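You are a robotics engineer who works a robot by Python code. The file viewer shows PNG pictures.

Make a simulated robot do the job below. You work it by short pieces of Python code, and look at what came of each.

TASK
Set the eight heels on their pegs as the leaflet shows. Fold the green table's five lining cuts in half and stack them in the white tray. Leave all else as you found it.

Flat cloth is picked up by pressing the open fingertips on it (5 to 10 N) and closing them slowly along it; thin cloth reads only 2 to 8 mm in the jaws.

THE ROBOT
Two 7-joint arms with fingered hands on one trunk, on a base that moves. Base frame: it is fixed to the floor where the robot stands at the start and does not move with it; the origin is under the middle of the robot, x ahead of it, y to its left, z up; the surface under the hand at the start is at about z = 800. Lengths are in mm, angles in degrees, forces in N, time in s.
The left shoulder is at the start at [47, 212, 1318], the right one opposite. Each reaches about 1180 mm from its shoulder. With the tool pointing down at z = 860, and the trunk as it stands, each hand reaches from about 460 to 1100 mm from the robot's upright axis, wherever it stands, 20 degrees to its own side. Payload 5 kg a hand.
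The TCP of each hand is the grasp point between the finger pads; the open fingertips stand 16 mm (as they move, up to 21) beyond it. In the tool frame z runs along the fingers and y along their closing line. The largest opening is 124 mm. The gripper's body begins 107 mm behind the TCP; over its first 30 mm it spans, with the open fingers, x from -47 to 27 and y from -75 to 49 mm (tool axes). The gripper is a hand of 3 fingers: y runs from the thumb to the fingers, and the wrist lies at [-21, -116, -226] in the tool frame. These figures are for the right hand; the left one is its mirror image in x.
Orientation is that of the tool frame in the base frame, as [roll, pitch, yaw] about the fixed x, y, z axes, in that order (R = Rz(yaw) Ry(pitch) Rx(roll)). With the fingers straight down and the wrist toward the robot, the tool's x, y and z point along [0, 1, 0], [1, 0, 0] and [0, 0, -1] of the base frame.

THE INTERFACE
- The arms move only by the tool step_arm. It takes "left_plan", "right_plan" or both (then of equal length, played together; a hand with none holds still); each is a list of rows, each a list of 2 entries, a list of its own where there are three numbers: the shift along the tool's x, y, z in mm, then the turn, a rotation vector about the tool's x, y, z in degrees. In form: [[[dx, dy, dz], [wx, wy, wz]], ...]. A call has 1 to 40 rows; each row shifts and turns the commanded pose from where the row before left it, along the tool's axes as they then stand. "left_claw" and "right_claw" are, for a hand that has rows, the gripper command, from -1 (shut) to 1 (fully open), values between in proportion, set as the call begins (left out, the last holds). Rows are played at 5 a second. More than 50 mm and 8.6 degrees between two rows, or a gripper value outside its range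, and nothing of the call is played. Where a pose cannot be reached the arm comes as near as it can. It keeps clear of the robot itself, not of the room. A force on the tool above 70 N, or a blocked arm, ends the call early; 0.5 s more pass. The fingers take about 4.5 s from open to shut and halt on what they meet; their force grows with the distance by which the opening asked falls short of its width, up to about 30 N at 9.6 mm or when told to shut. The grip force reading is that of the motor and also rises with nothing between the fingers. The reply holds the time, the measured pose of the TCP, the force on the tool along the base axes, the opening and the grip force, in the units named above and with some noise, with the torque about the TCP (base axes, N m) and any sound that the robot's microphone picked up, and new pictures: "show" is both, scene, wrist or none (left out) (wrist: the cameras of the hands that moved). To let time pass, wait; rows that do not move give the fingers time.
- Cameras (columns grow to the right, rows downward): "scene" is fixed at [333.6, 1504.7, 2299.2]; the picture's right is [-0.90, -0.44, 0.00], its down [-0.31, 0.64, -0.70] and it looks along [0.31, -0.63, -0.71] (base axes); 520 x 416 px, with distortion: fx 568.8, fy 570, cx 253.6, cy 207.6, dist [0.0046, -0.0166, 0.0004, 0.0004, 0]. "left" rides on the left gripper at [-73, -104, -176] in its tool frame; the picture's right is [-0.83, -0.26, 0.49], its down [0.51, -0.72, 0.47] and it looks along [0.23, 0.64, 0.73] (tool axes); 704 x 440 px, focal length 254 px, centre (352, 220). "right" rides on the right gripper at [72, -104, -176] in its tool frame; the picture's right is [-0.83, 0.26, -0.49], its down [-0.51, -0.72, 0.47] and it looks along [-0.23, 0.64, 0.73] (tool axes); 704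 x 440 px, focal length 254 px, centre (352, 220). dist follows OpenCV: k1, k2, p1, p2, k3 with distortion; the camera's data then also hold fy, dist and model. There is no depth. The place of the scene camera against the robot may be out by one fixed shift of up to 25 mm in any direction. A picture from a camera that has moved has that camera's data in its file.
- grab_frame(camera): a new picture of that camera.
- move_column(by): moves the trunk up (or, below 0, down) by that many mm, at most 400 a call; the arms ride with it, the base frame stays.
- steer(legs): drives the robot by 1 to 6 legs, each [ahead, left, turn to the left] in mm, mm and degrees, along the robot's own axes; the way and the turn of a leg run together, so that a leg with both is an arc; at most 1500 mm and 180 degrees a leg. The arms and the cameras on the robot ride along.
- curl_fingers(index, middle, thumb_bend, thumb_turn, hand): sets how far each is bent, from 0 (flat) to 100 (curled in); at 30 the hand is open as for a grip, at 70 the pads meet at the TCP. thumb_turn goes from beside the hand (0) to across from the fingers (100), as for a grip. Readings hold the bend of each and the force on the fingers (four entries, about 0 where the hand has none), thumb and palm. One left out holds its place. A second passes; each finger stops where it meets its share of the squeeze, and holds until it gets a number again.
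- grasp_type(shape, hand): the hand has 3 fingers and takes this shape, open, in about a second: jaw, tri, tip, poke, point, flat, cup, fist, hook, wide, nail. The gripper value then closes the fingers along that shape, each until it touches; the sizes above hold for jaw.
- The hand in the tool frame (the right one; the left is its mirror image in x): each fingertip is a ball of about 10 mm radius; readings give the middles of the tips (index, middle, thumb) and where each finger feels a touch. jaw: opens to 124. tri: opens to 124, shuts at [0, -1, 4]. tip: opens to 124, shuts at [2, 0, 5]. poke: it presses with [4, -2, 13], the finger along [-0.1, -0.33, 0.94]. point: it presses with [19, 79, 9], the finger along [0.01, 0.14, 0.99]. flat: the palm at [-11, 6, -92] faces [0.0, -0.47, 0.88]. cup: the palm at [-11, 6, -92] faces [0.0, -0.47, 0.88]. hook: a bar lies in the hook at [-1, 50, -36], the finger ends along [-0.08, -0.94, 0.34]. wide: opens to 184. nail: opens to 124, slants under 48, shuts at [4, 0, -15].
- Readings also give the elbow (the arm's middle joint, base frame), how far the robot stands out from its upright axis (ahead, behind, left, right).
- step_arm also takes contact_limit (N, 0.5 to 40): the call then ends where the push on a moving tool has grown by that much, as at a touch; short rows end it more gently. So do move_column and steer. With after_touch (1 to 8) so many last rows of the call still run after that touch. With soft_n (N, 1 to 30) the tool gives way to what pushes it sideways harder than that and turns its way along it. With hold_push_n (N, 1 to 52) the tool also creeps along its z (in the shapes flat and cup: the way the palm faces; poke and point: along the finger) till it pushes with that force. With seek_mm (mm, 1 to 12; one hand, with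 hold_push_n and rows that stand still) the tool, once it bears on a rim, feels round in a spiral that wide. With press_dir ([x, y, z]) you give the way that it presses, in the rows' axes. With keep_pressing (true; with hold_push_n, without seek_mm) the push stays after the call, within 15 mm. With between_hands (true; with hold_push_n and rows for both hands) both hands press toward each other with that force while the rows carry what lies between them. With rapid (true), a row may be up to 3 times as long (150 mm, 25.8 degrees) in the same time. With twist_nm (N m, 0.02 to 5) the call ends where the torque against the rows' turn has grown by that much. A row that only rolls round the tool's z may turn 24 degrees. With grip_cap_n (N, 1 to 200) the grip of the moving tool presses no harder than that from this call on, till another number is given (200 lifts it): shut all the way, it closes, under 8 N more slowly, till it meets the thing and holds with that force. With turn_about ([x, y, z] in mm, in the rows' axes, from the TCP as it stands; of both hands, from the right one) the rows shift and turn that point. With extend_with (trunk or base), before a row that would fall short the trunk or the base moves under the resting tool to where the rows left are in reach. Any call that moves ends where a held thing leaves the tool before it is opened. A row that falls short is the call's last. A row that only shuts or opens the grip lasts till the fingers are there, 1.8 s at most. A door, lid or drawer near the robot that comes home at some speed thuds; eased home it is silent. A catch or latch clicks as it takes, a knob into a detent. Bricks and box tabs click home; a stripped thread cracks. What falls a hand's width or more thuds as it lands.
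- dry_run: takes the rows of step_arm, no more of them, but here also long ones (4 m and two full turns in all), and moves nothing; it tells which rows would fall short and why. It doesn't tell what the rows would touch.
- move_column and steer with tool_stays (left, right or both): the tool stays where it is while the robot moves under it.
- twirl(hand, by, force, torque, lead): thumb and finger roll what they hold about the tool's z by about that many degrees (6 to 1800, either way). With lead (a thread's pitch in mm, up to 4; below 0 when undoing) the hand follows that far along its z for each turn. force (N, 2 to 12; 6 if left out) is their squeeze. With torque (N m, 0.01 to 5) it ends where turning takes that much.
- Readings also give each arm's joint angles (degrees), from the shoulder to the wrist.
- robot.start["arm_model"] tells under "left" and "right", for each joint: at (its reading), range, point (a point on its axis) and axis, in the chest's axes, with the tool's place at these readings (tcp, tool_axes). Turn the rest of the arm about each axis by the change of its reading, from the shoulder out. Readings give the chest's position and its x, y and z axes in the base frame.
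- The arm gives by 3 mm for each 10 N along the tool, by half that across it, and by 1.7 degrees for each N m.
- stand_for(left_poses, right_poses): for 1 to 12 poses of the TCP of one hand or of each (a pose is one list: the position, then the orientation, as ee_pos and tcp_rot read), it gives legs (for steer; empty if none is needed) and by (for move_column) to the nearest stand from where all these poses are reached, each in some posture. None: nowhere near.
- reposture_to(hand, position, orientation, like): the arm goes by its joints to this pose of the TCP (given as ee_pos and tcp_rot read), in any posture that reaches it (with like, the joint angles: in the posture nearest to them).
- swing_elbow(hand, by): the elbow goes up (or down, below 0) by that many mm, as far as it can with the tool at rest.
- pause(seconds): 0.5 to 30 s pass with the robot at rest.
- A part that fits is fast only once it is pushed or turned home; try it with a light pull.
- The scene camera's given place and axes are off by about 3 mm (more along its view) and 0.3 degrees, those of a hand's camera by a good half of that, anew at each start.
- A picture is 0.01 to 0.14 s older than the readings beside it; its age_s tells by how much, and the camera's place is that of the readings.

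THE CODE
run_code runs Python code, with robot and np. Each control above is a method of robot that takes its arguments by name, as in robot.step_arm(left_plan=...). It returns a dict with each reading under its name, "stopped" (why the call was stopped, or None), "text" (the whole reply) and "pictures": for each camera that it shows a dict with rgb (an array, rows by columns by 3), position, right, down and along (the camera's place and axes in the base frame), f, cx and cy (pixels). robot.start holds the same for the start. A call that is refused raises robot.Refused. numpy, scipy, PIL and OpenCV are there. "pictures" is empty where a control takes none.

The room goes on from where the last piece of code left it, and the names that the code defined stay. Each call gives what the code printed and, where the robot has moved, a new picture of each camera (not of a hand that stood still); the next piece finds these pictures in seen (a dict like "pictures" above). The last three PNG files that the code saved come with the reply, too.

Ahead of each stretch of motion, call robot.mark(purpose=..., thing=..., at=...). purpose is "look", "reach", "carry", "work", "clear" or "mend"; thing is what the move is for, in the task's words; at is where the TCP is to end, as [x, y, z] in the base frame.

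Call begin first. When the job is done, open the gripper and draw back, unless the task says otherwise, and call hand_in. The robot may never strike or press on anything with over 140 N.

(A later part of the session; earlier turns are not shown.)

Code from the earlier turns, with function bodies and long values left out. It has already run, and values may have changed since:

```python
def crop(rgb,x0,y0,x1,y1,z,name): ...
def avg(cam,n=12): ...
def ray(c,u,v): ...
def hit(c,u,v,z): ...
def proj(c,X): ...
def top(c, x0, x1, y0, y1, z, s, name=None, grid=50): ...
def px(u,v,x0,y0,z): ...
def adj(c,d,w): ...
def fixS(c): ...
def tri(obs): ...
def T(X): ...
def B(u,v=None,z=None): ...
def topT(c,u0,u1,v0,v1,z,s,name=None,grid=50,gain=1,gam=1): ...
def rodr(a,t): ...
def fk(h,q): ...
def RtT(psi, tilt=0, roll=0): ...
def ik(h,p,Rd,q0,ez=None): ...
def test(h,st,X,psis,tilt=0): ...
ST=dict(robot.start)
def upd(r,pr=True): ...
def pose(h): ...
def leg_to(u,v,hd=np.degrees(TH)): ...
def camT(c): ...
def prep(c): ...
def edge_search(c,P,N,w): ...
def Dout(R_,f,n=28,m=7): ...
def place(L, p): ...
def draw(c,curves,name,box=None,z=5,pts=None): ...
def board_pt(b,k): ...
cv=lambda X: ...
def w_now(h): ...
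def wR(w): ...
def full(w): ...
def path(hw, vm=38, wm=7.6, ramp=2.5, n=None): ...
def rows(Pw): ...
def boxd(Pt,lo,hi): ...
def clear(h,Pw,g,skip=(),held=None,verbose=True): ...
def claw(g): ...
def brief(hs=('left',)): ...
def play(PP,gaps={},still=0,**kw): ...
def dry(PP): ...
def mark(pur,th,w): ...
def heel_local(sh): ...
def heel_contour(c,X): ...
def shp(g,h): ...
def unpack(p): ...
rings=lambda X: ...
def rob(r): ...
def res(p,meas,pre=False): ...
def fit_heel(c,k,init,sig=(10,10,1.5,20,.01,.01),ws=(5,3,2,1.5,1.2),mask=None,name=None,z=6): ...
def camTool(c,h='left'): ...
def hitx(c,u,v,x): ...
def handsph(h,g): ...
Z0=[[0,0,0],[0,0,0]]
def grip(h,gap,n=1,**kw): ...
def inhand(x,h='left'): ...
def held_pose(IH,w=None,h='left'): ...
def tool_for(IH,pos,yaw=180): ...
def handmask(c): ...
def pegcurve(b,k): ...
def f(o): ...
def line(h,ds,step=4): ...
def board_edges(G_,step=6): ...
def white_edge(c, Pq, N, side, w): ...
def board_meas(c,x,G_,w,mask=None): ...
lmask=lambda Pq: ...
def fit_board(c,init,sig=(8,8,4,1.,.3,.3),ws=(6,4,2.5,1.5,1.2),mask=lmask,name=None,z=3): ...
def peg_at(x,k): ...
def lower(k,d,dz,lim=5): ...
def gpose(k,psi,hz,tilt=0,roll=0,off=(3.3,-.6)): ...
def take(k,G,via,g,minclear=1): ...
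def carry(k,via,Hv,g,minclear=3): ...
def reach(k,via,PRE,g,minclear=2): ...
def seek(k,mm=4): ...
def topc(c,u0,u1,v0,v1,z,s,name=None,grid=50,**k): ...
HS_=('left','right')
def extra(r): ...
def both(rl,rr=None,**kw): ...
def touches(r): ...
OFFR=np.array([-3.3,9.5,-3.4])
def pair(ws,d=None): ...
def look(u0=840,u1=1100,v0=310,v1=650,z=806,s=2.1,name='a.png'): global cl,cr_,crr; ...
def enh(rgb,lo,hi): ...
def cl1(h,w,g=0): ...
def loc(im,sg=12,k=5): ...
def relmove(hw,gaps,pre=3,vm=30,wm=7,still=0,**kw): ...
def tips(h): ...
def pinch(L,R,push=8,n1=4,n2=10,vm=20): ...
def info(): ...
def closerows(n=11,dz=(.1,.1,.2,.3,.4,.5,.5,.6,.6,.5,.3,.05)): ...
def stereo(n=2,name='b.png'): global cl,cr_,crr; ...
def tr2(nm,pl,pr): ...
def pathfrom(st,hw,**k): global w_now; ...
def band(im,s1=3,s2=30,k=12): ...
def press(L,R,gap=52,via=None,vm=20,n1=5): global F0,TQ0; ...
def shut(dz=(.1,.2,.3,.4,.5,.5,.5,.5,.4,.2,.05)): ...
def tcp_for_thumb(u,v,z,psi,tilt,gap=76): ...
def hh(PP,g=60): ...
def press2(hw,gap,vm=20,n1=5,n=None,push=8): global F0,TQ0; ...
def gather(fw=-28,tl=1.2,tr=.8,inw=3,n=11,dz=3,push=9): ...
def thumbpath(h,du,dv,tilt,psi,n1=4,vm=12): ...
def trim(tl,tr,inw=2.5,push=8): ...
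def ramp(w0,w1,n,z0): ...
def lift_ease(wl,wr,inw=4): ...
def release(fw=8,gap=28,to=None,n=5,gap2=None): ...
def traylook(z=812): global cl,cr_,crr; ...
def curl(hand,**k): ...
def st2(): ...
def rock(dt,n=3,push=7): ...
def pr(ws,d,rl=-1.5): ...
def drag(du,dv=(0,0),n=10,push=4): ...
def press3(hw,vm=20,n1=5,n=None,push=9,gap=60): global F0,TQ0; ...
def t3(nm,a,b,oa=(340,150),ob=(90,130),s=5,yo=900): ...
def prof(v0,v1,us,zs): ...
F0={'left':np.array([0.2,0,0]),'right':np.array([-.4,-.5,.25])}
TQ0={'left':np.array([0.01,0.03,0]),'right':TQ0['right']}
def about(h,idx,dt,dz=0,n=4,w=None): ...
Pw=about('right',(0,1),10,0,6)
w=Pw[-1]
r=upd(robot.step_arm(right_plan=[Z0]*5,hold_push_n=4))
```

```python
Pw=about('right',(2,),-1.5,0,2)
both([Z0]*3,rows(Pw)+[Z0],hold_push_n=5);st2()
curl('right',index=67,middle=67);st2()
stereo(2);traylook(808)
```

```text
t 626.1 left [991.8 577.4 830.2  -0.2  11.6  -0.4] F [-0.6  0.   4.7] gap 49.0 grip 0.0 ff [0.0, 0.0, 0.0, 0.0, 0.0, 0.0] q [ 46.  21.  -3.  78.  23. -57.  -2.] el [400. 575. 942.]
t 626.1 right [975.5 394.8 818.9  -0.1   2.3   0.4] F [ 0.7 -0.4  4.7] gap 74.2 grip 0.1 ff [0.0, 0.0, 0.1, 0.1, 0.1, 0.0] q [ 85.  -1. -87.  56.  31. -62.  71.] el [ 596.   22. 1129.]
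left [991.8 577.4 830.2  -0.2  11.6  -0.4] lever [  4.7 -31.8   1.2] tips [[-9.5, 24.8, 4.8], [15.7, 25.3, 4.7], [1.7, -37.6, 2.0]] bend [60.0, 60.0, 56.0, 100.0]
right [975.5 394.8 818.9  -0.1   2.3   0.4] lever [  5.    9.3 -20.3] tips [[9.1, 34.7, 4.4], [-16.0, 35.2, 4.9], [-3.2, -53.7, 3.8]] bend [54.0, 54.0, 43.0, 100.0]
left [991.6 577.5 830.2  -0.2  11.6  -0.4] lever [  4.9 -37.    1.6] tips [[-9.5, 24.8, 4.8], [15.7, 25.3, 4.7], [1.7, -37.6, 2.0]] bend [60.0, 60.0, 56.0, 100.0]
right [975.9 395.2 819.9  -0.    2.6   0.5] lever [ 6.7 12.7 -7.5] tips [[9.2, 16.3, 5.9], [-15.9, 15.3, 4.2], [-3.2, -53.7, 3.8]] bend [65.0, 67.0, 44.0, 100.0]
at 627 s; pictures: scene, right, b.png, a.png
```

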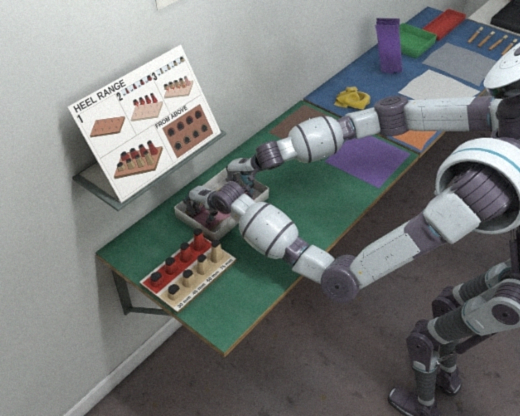

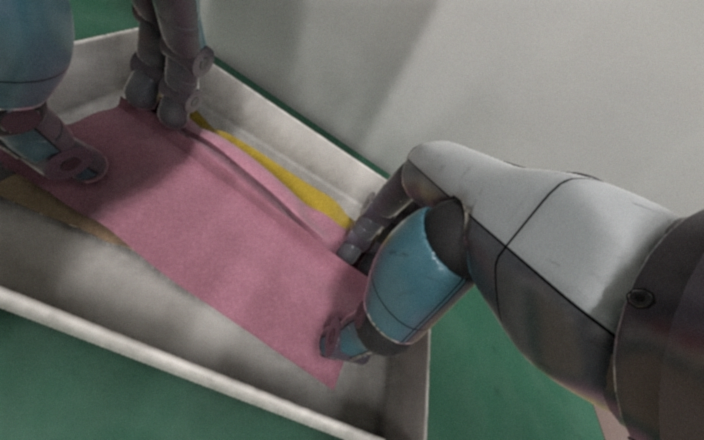

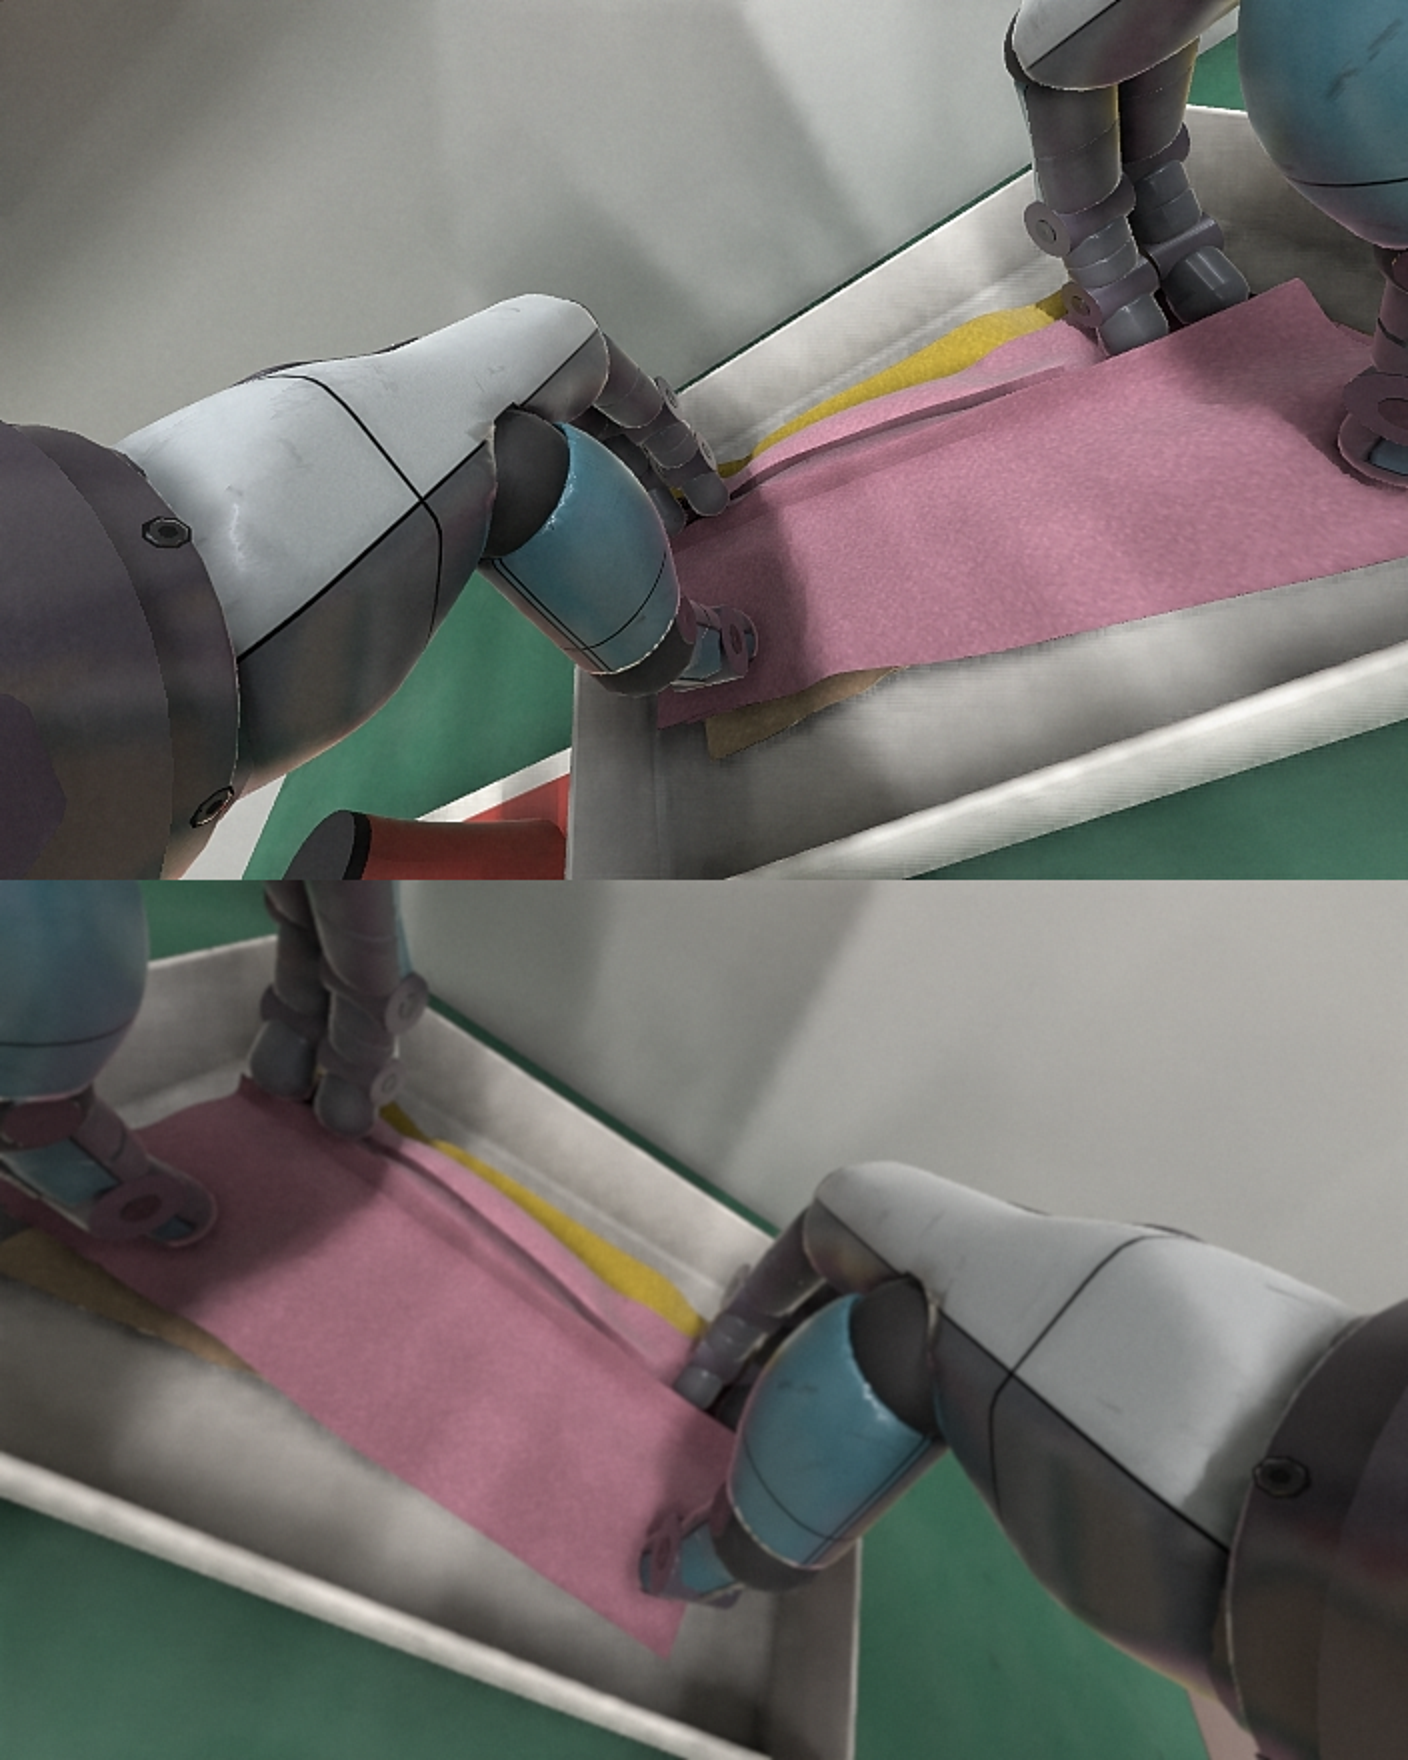

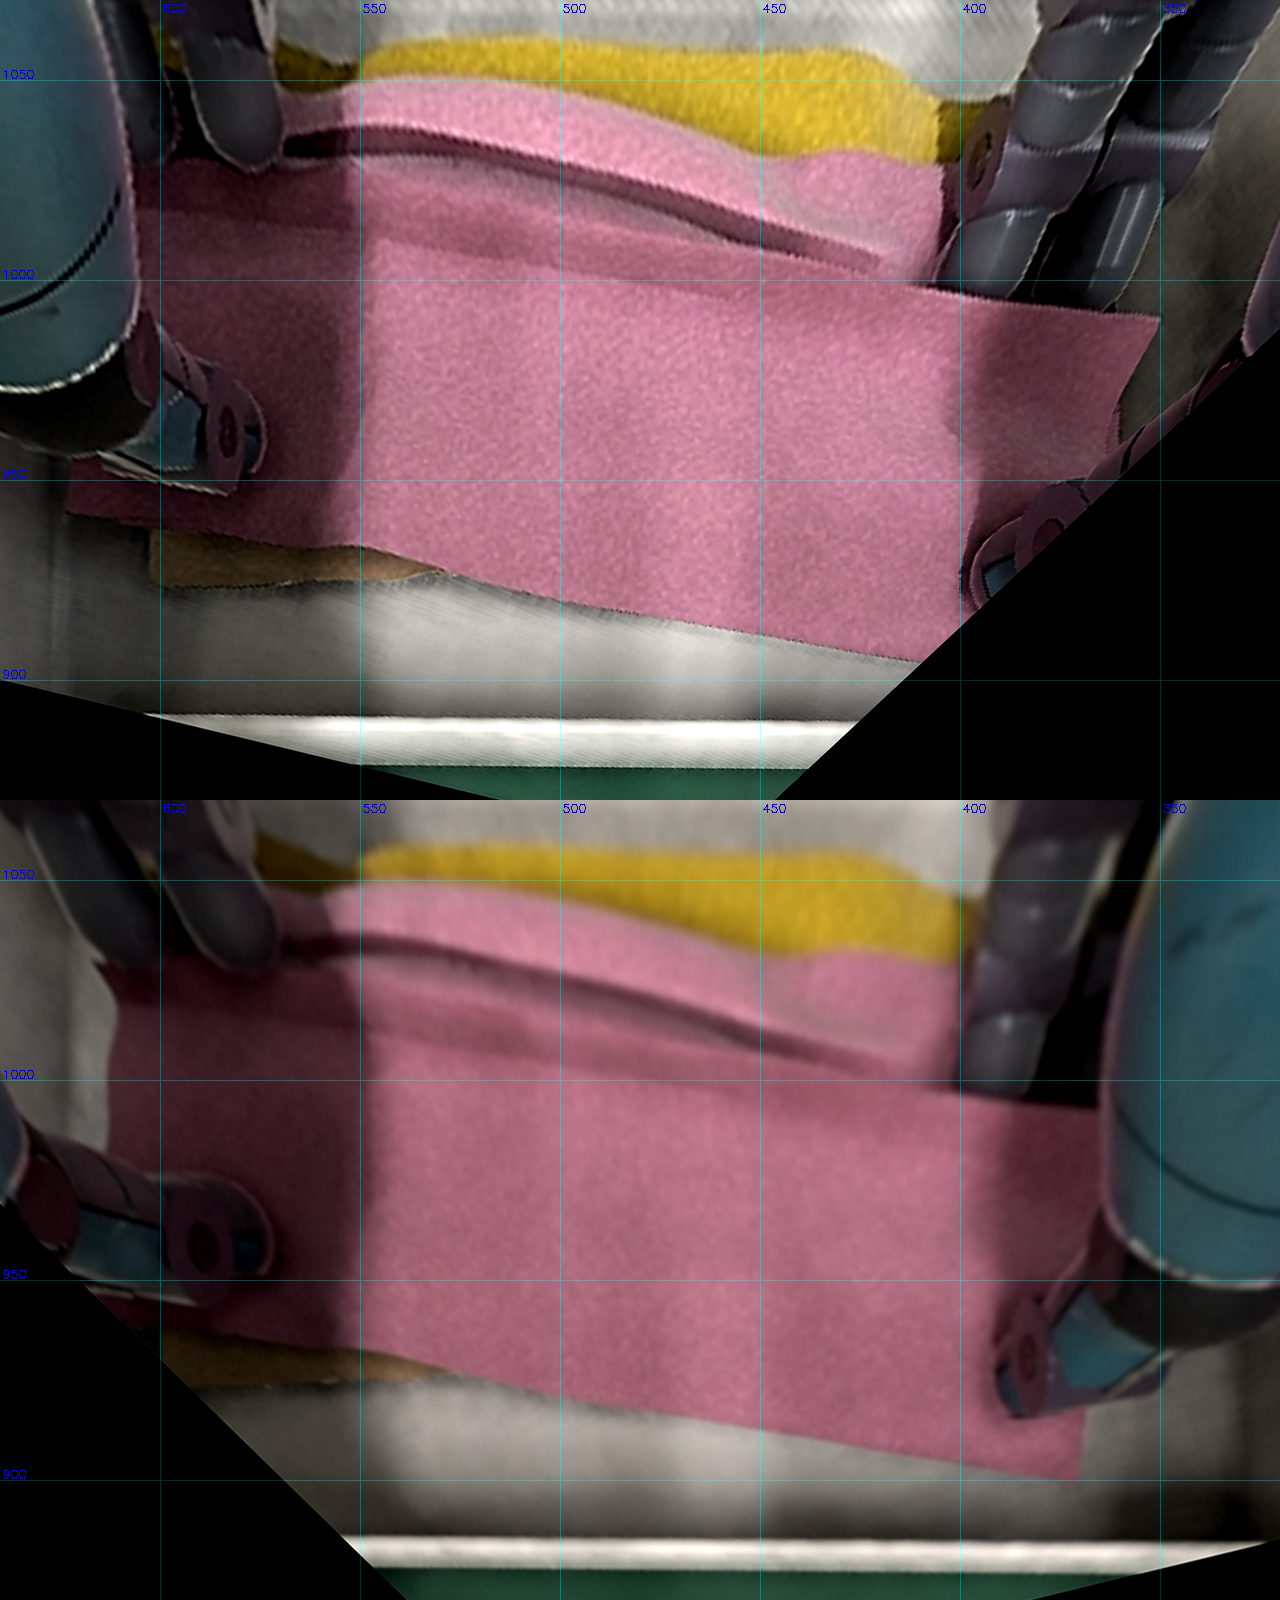

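```python
Pw=about('right',(0,1),-1.2,0,2)
both([Z0]*2,rows(Pw),hold_push_n=5)
curl('right',thumb_bend=32);st2()
Pw=about('right',(0,1),2.0,0,3)
both([Z0]*4,rows(Pw)+[Z0],hold_push_n=6);st2()
w=w_now('right');print('thumb',w[:3]-OFFR+wR(w)@np.array(ST['right_fingertips'][2]));print(ST['right_finger forces'])
stereo(2)
```

```text
t 628.2 left [991.8 577.6 830.3  -0.2  11.6  -0.4] F [-0.4 -0.2  4.3] gap 49.0 grip 0.0 ff [0.0, 0.0, 0.0, 0.0, 0.0, 0.0] q [ 46.  21.  -3.  78.  23. -57.  -2.] el [400. 575. 942.]
t 628.2 right [976.  394.6 820.4  -0.    1.4   0.3] F [1.3 1.1 5.2] gap 54.8 grip 0.2 ff [0.0, 0.0, 0.1, 0.0, 0.1, 0.0] q [ 85.  -1. -86.  56.  32. -62.  70.] el [ 597.   23. 1131.]
left [991.7 577.5 830.3  -0.2  11.6  -0.4] lever [  4.  -14.4   2.2] tips [[-9.5, 24.8, 4.8], [15.7, 25.3, 4.7], [1.7, -37.6, 2.0]] bend [60.0, 60.0, 56.0, 100.0]
right [976.  394.9 820.3  -0.    1.5   0.3] lever [ 6.4 11.8 -1.8] tips [[9.4, 15.7, 4.8], [-15.9, 14.0, 5.6], [-6.0, -67.8, 3.8]] bend [66.0, 67.0, 34.0, 100.0]
t 630.3 left [991.8 577.8 830.   -0.2  11.5  -0.4] F [-0.6 -0.9  6.1] gap 49.0 grip 0.0 ff [0.0, 0.0, 0.0, 0.0, 0.0, 0.0] q [ 46.  21.  -3.  78.  23. -57.  -2.] el [400. 575. 942.]
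t 630.3 right [975.6 395.  819.7  -0.    3.3   0.5] F [0.7 0.6 5.8] gap 69.6 grip 0.0 ff [0.0, 0.0, 0.1, 0.0, 0.0, 0.0] q [ 85.  -1. -87.  57.  29. -62.  72.] el [ 596.   19. 1128.]
left [991.8 577.8 830.   -0.2  11.5  -0.4] lever [  6.1 -34.9   8.4] tips [[-9.5, 24.8, 4.8], [15.7, 25.3, 4.7], [1.7, -37.6, 2.0]] bend [60.0, 60.0, 56.0, 100.0]
right [975.6 395.  819.7  -0.    3.3   0.5] lever [ 6.1  8.8 -1.1] tips [[9.4, 15.7, 4.8], [-15.9, 14.0, 5.6], [-6.7, -68.1, 3.1]] bend [66.0, 67.0, 34.0, 100.0]
thumb [911.10074026 378.89640435 816.02682945]
[0.0, 0.0, 0.1, 0.0, 0.0, 0.0]
at 630 s; pictures: scene, right, b.png
```

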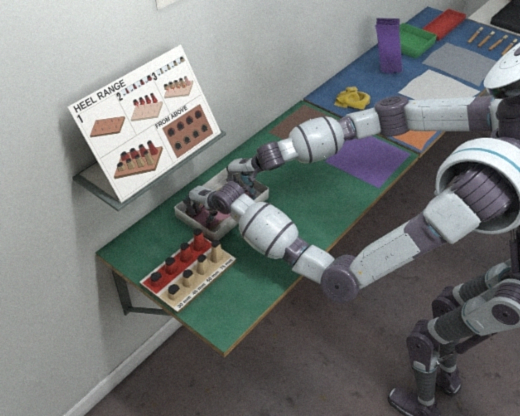

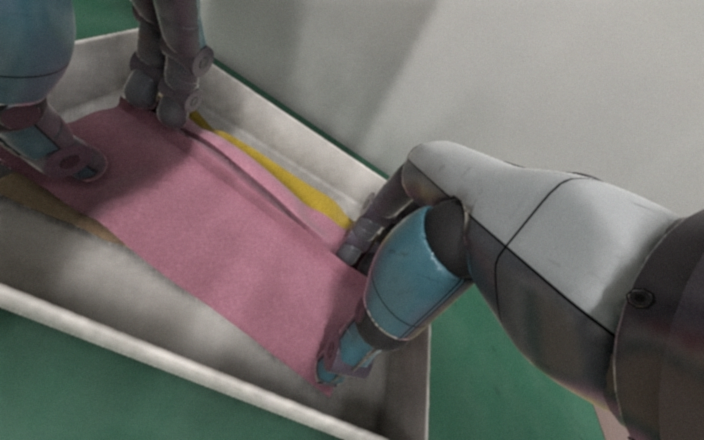

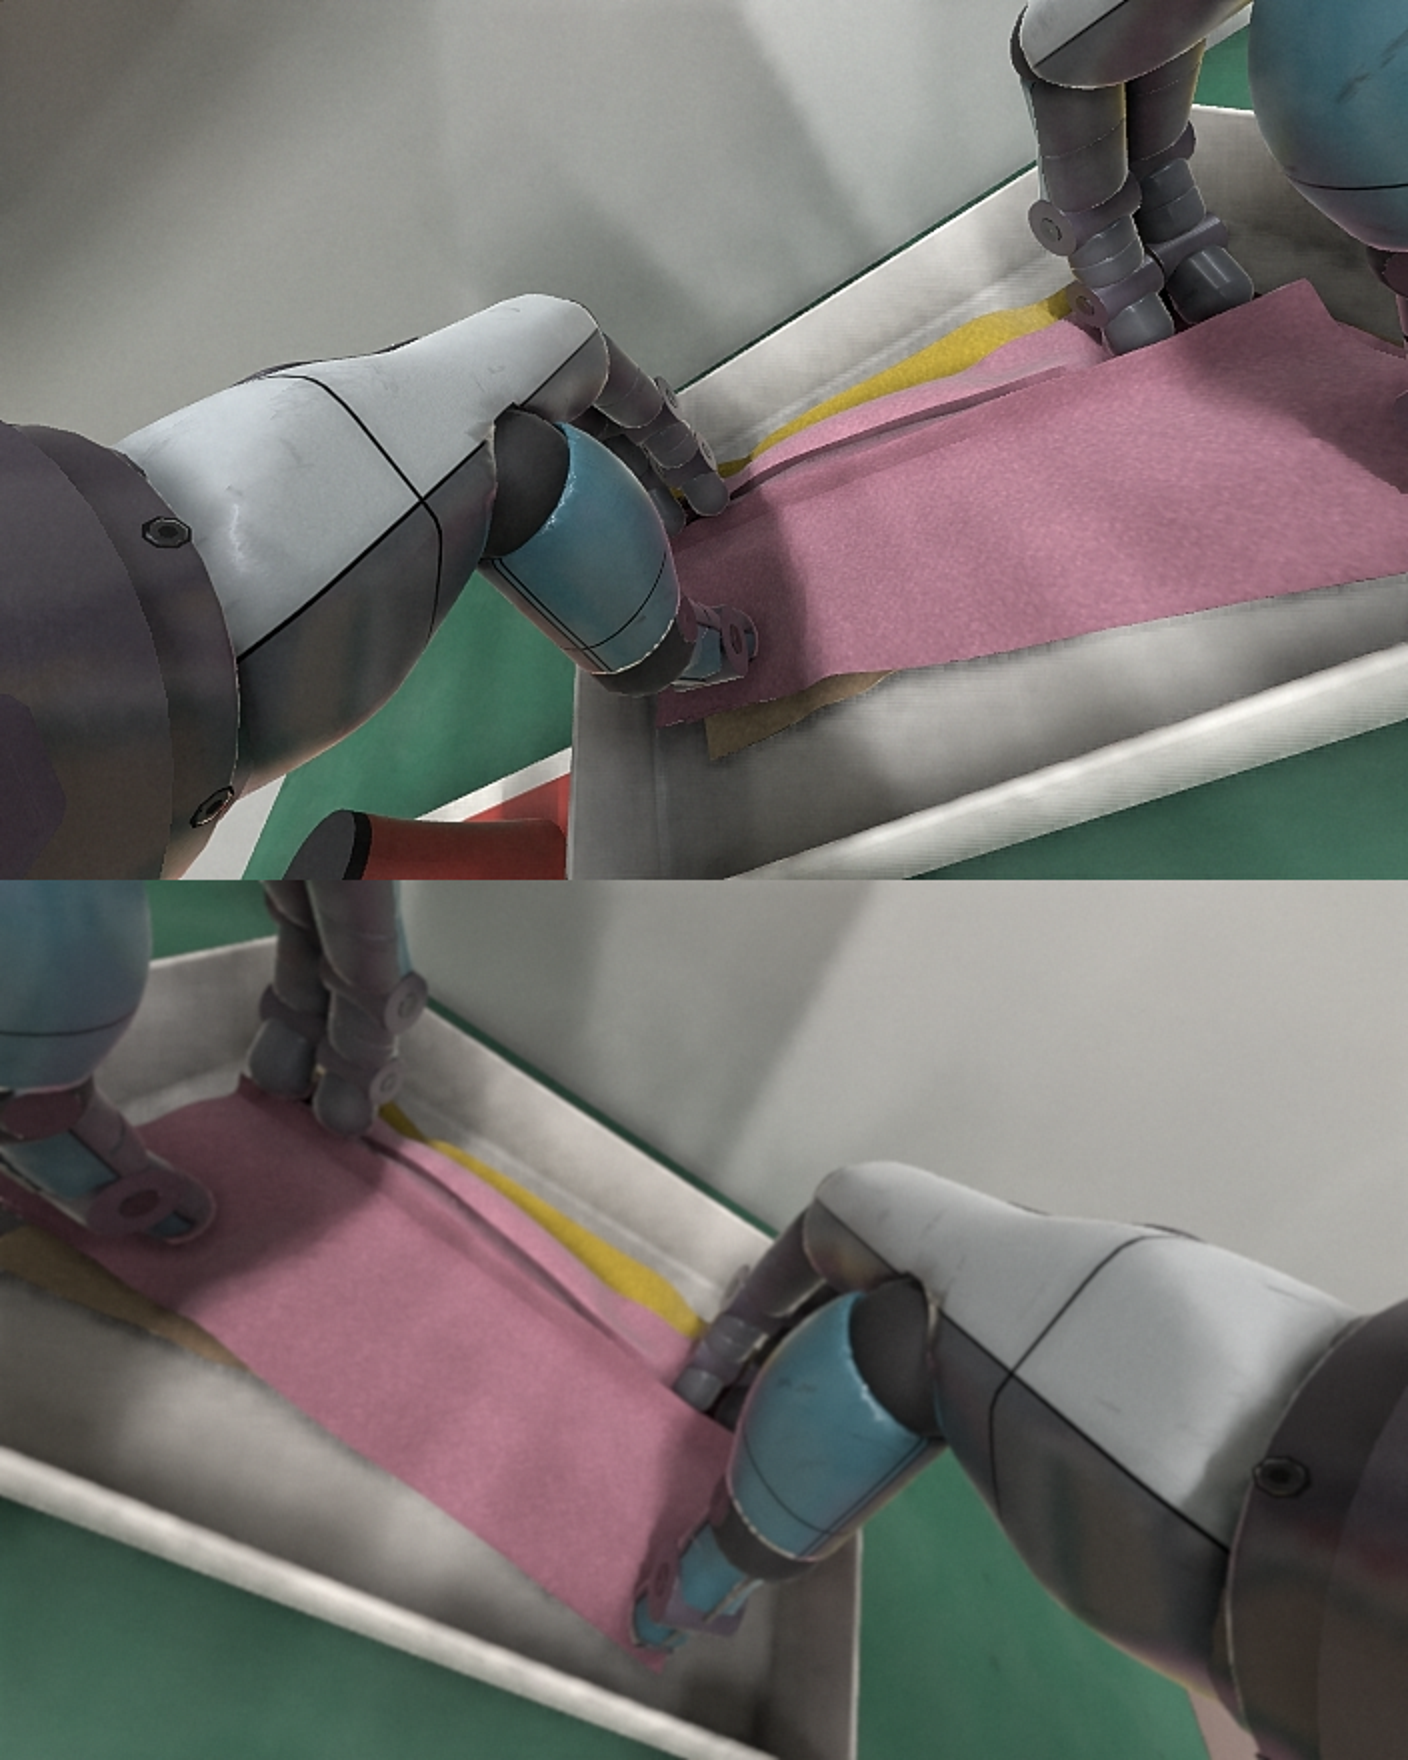

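```python
Pw=about('right',(0,1),0.8,0,2)
both([Z0]*2,rows(Pw),hold_push_n=7);st2()
curl('right',thumb_bend=46);st2()
w=w_now('right');print('thumb',w[:3]-OFFR+wR(w)@np.array(ST['right_fingertips'][2]));print(ST['right_finger forces'])
stereo(2);traylook(808)
```

```text
t 630.9 left [991.6 577.7 830.1  -0.2  11.6  -0.4] F [-0.4 -0.3  5.7] gap 49.0 grip 0.1 ff [0.0, 0.1, 0.0, 0.0, 0.0, 0.1] q [ 46.  21.  -3.  78.  23. -57.  -2.] el [400. 575. 942.]
t 630.9 right [975.5 395.2 819.5  -0.    4.    0.3] F [ 1.2 -0.1  6.9] gap 69.6 grip 0.1 ff [0.0, 0.1, 0.0, 0.0, 0.0, 0.0] q [ 85.  -1. -87.  57.  28. -62.  73.] el [ 595.   19. 1127.]
left [991.6 577.7 830.1  -0.2  11.6  -0.4] lever [  5.7 -29.6   0.2] tips [[-9.5, 24.8, 4.8], [15.7, 25.3, 4.7], [1.7, -37.6, 2.0]] bend [60.0, 60.0, 56.0, 100.0]
right [975.5 395.2 819.5  -0.    4.    0.3] lever [ 7.2  5.1 -3. ] tips [[9.4, 15.7, 4.8], [-15.9, 14.0, 5.6], [-6.7, -68.1, 3.1]] bend [66.0, 67.0, 34.0, 100.0]
left [991.9 577.3 830.   -0.2  11.6  -0.4] lever [  5.8 -25.    4.8] tips [[-9.5, 24.8, 4.8], [15.7, 25.3, 4.7], [1.7, -37.6, 2.0]] bend [60.0, 60.0, 56.0, 100.0]
right [975.7 395.  819.8  -0.    4.    0.4] lever [  8.7 -22.8  -3.5] tips [[9.4, 15.7, 4.8], [-15.9, 14.0, 5.6], [-1.0, -45.7, 4.5]] bend [66.0, 67.0, 54.0, 100.0]
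thumb [933.75632383 384.51656239 815.51629674]
[0.0, 0.0, 0.0, 0.1, 0.1, 0.1]
at 633 s; pictures: scene, right, b.png, a.png
```

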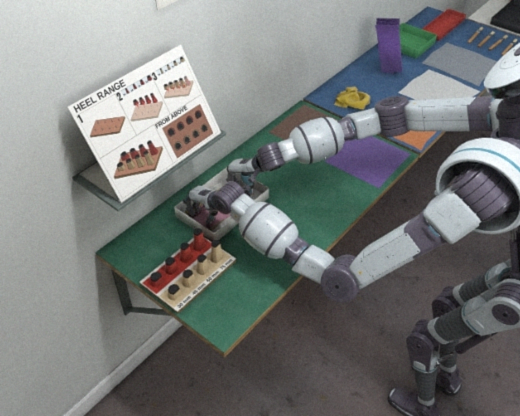

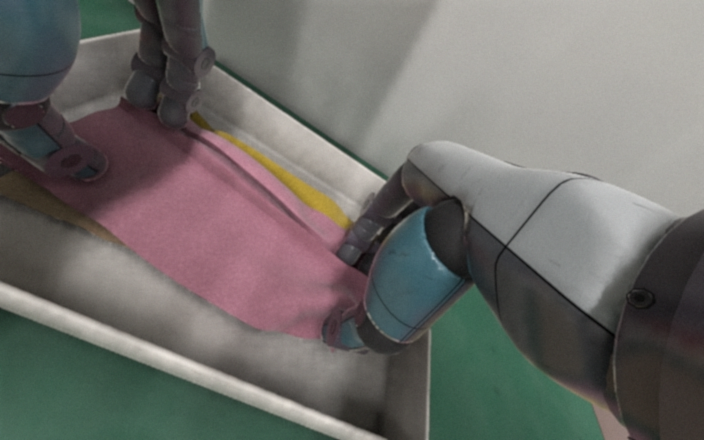

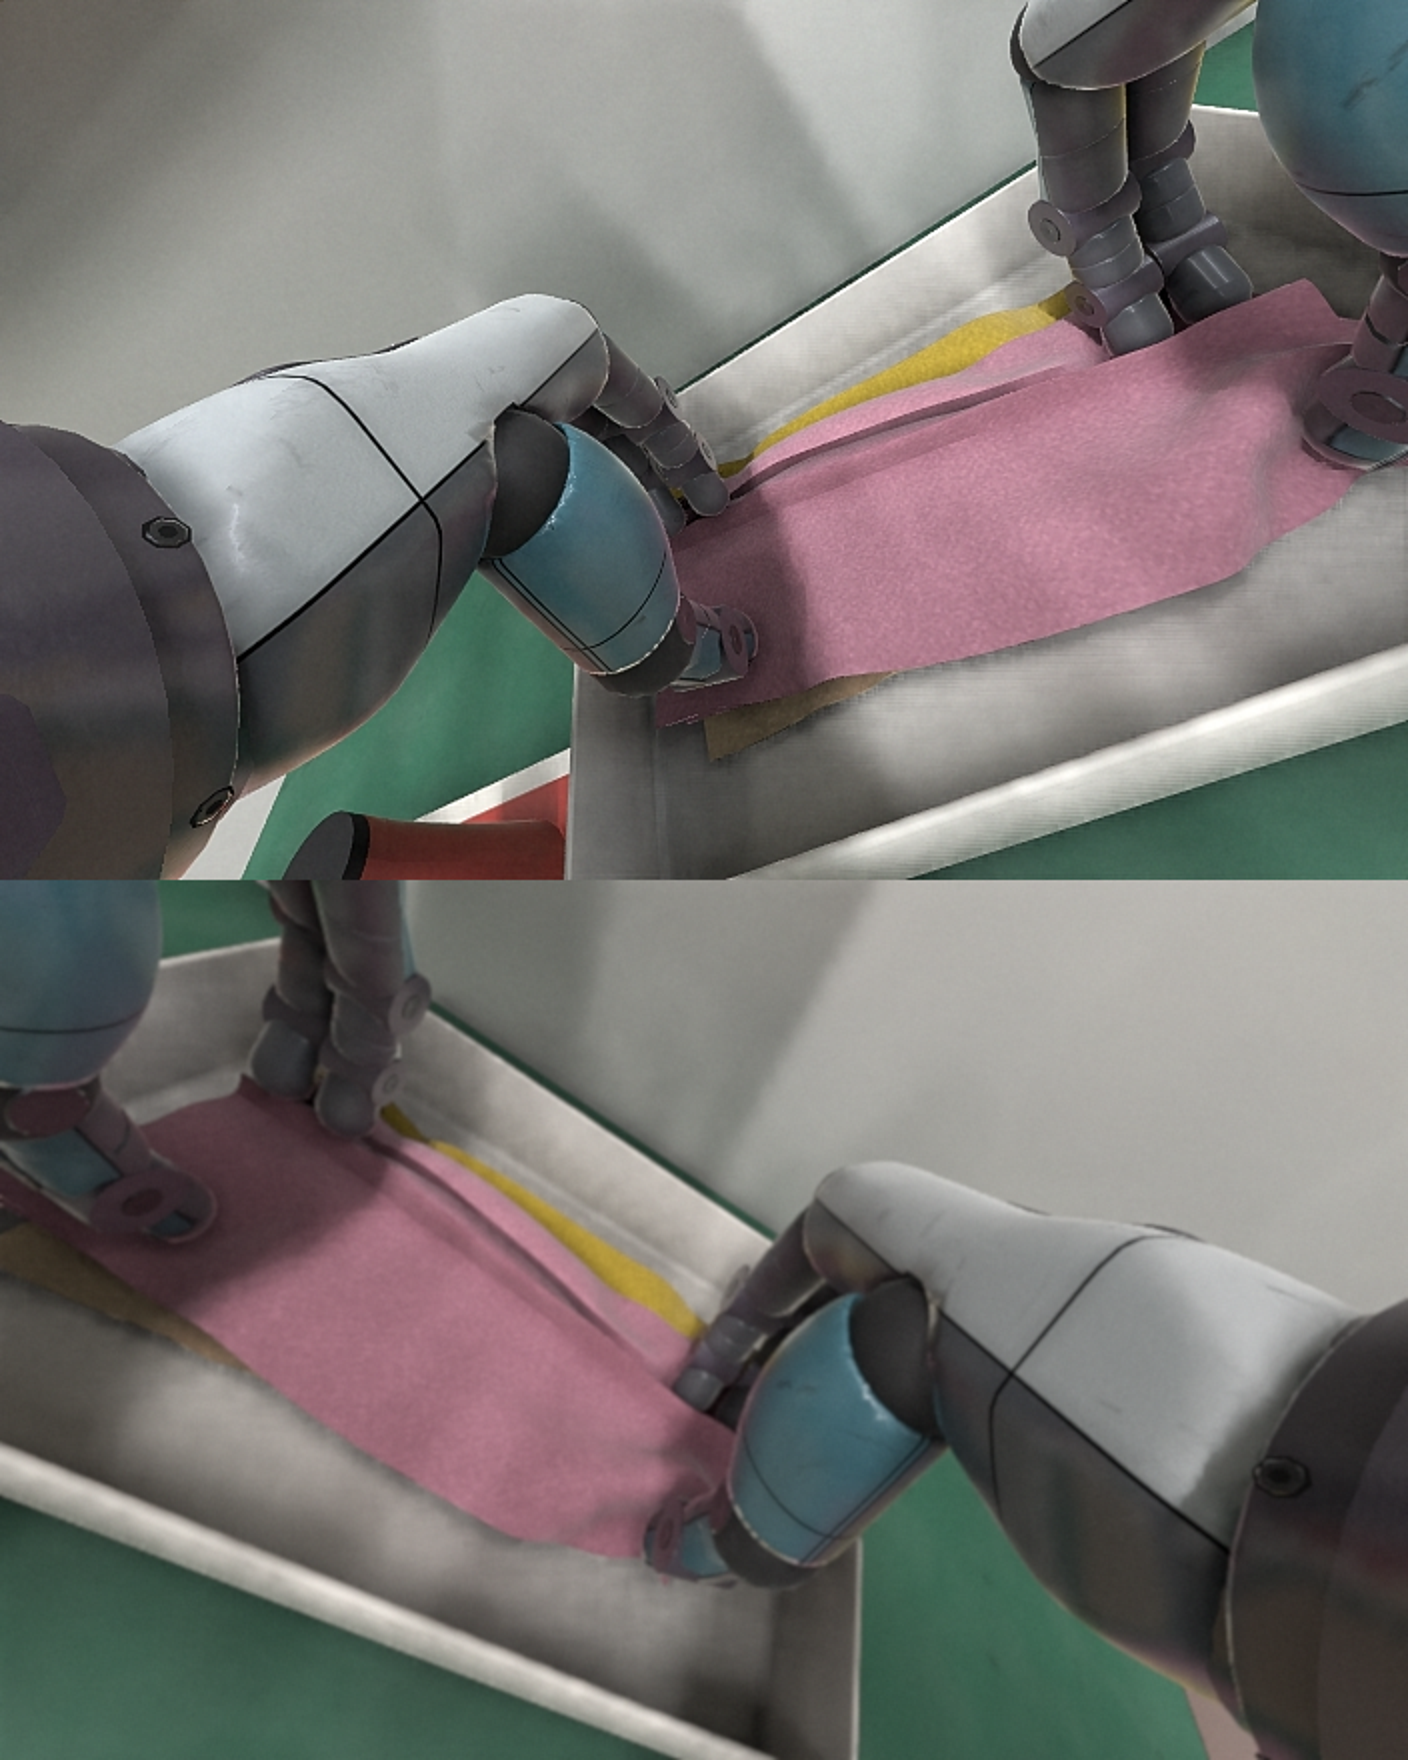

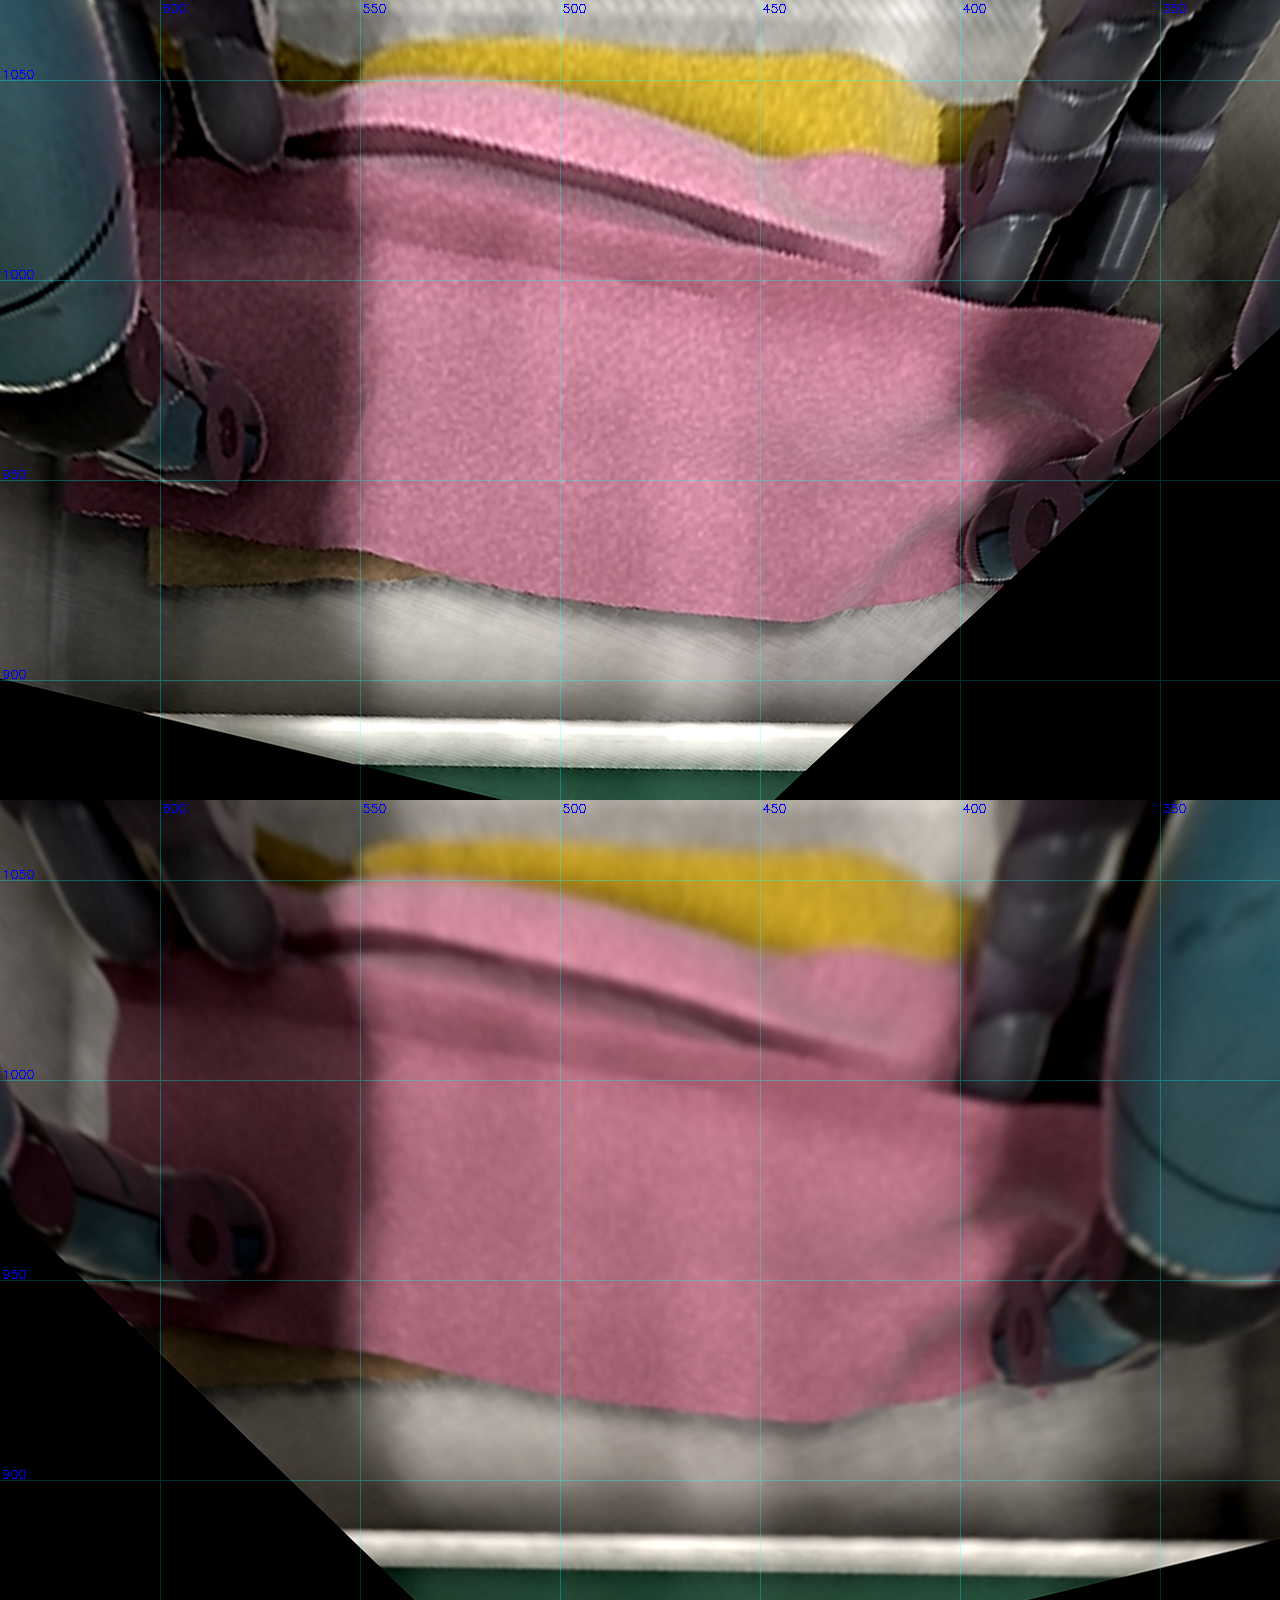

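```python
robot.mark(purpose='work',thing='pink lining cut',at=B(np.array([992,577,830.])).round(1).tolist())
curl('left',index=46,middle=46);st2()
robot.mark(purpose='mend',thing='pink lining cut',at=B(np.array([990,388,862.])).round(1).tolist())
PP=path({'right':[[977,395,840,0,4,.4],[992,388,864,0,5,.4]]},vm=14)
clear('right',PP['right'],70)
play(PP,gaps={'right':36});st2()
stereo(3);traylook(808)
```

```text
left [991.9 577.3 829.9  -0.2  11.5  -0.4] lever [  5.8 -45.9   3. ] tips [[-8.3, 47.1, 5.2], [15.7, 47.2, 5.2], [1.7, -37.6, 2.0]] bend [46.0, 46.0, 51.0, 100.0]
right [975.5 395.1 819.9  -0.    4.    0.4] lever [  7.4 -16.1   2.8] tips [[9.4, 15.7, 4.8], [-15.9, 14.0, 5.6], [-2.0, -45.8, 4.0]] bend [66.0, 67.0, 53.0, 100.0]
right 7 rows; ik err 0.0; q [ 87.   0. -86.  59.  30. -64.  71.] hand-table 1@0; hand-tray 20@7;
t 635.9 right [992.  387.5 859.9  -0.    4.8   0.3] F [-0.1  0.1 -0.2] gap 34.8 grip 0.0 ff [0.1, 0.0, 0.0, 0.0, 0.1, 0.1] q [ 87.   0. -85.  59.  29. -64.  71.] el [ 604.   10. 1143.]
["right joints allow a turn about the tool's z of: [50.0, -90.0]"]
left [992.1 577.6 829.8  -0.2  11.4  -0.4] lever [  6.7 -41.9  -1.1] tips [[-9.0, 45.8, 4.9], [15.7, 47.2, 5.2], [1.7, -37.6, 2.0]] bend [46.0, 46.0, 51.0, 100.0]
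right [992.  387.5 859.9  -0.    4.8   0.3] lever [   0.1 -265.7 -171.5] tips [[9.7, 27.4, 5.0], [-16.4, 27.5, 5.1], [0.0, -28.9, 3.6]] bend [58.0, 58.0, 59.0, 100.0]
at 636 s; pictures: scene, right, left, b.png, a.png
```

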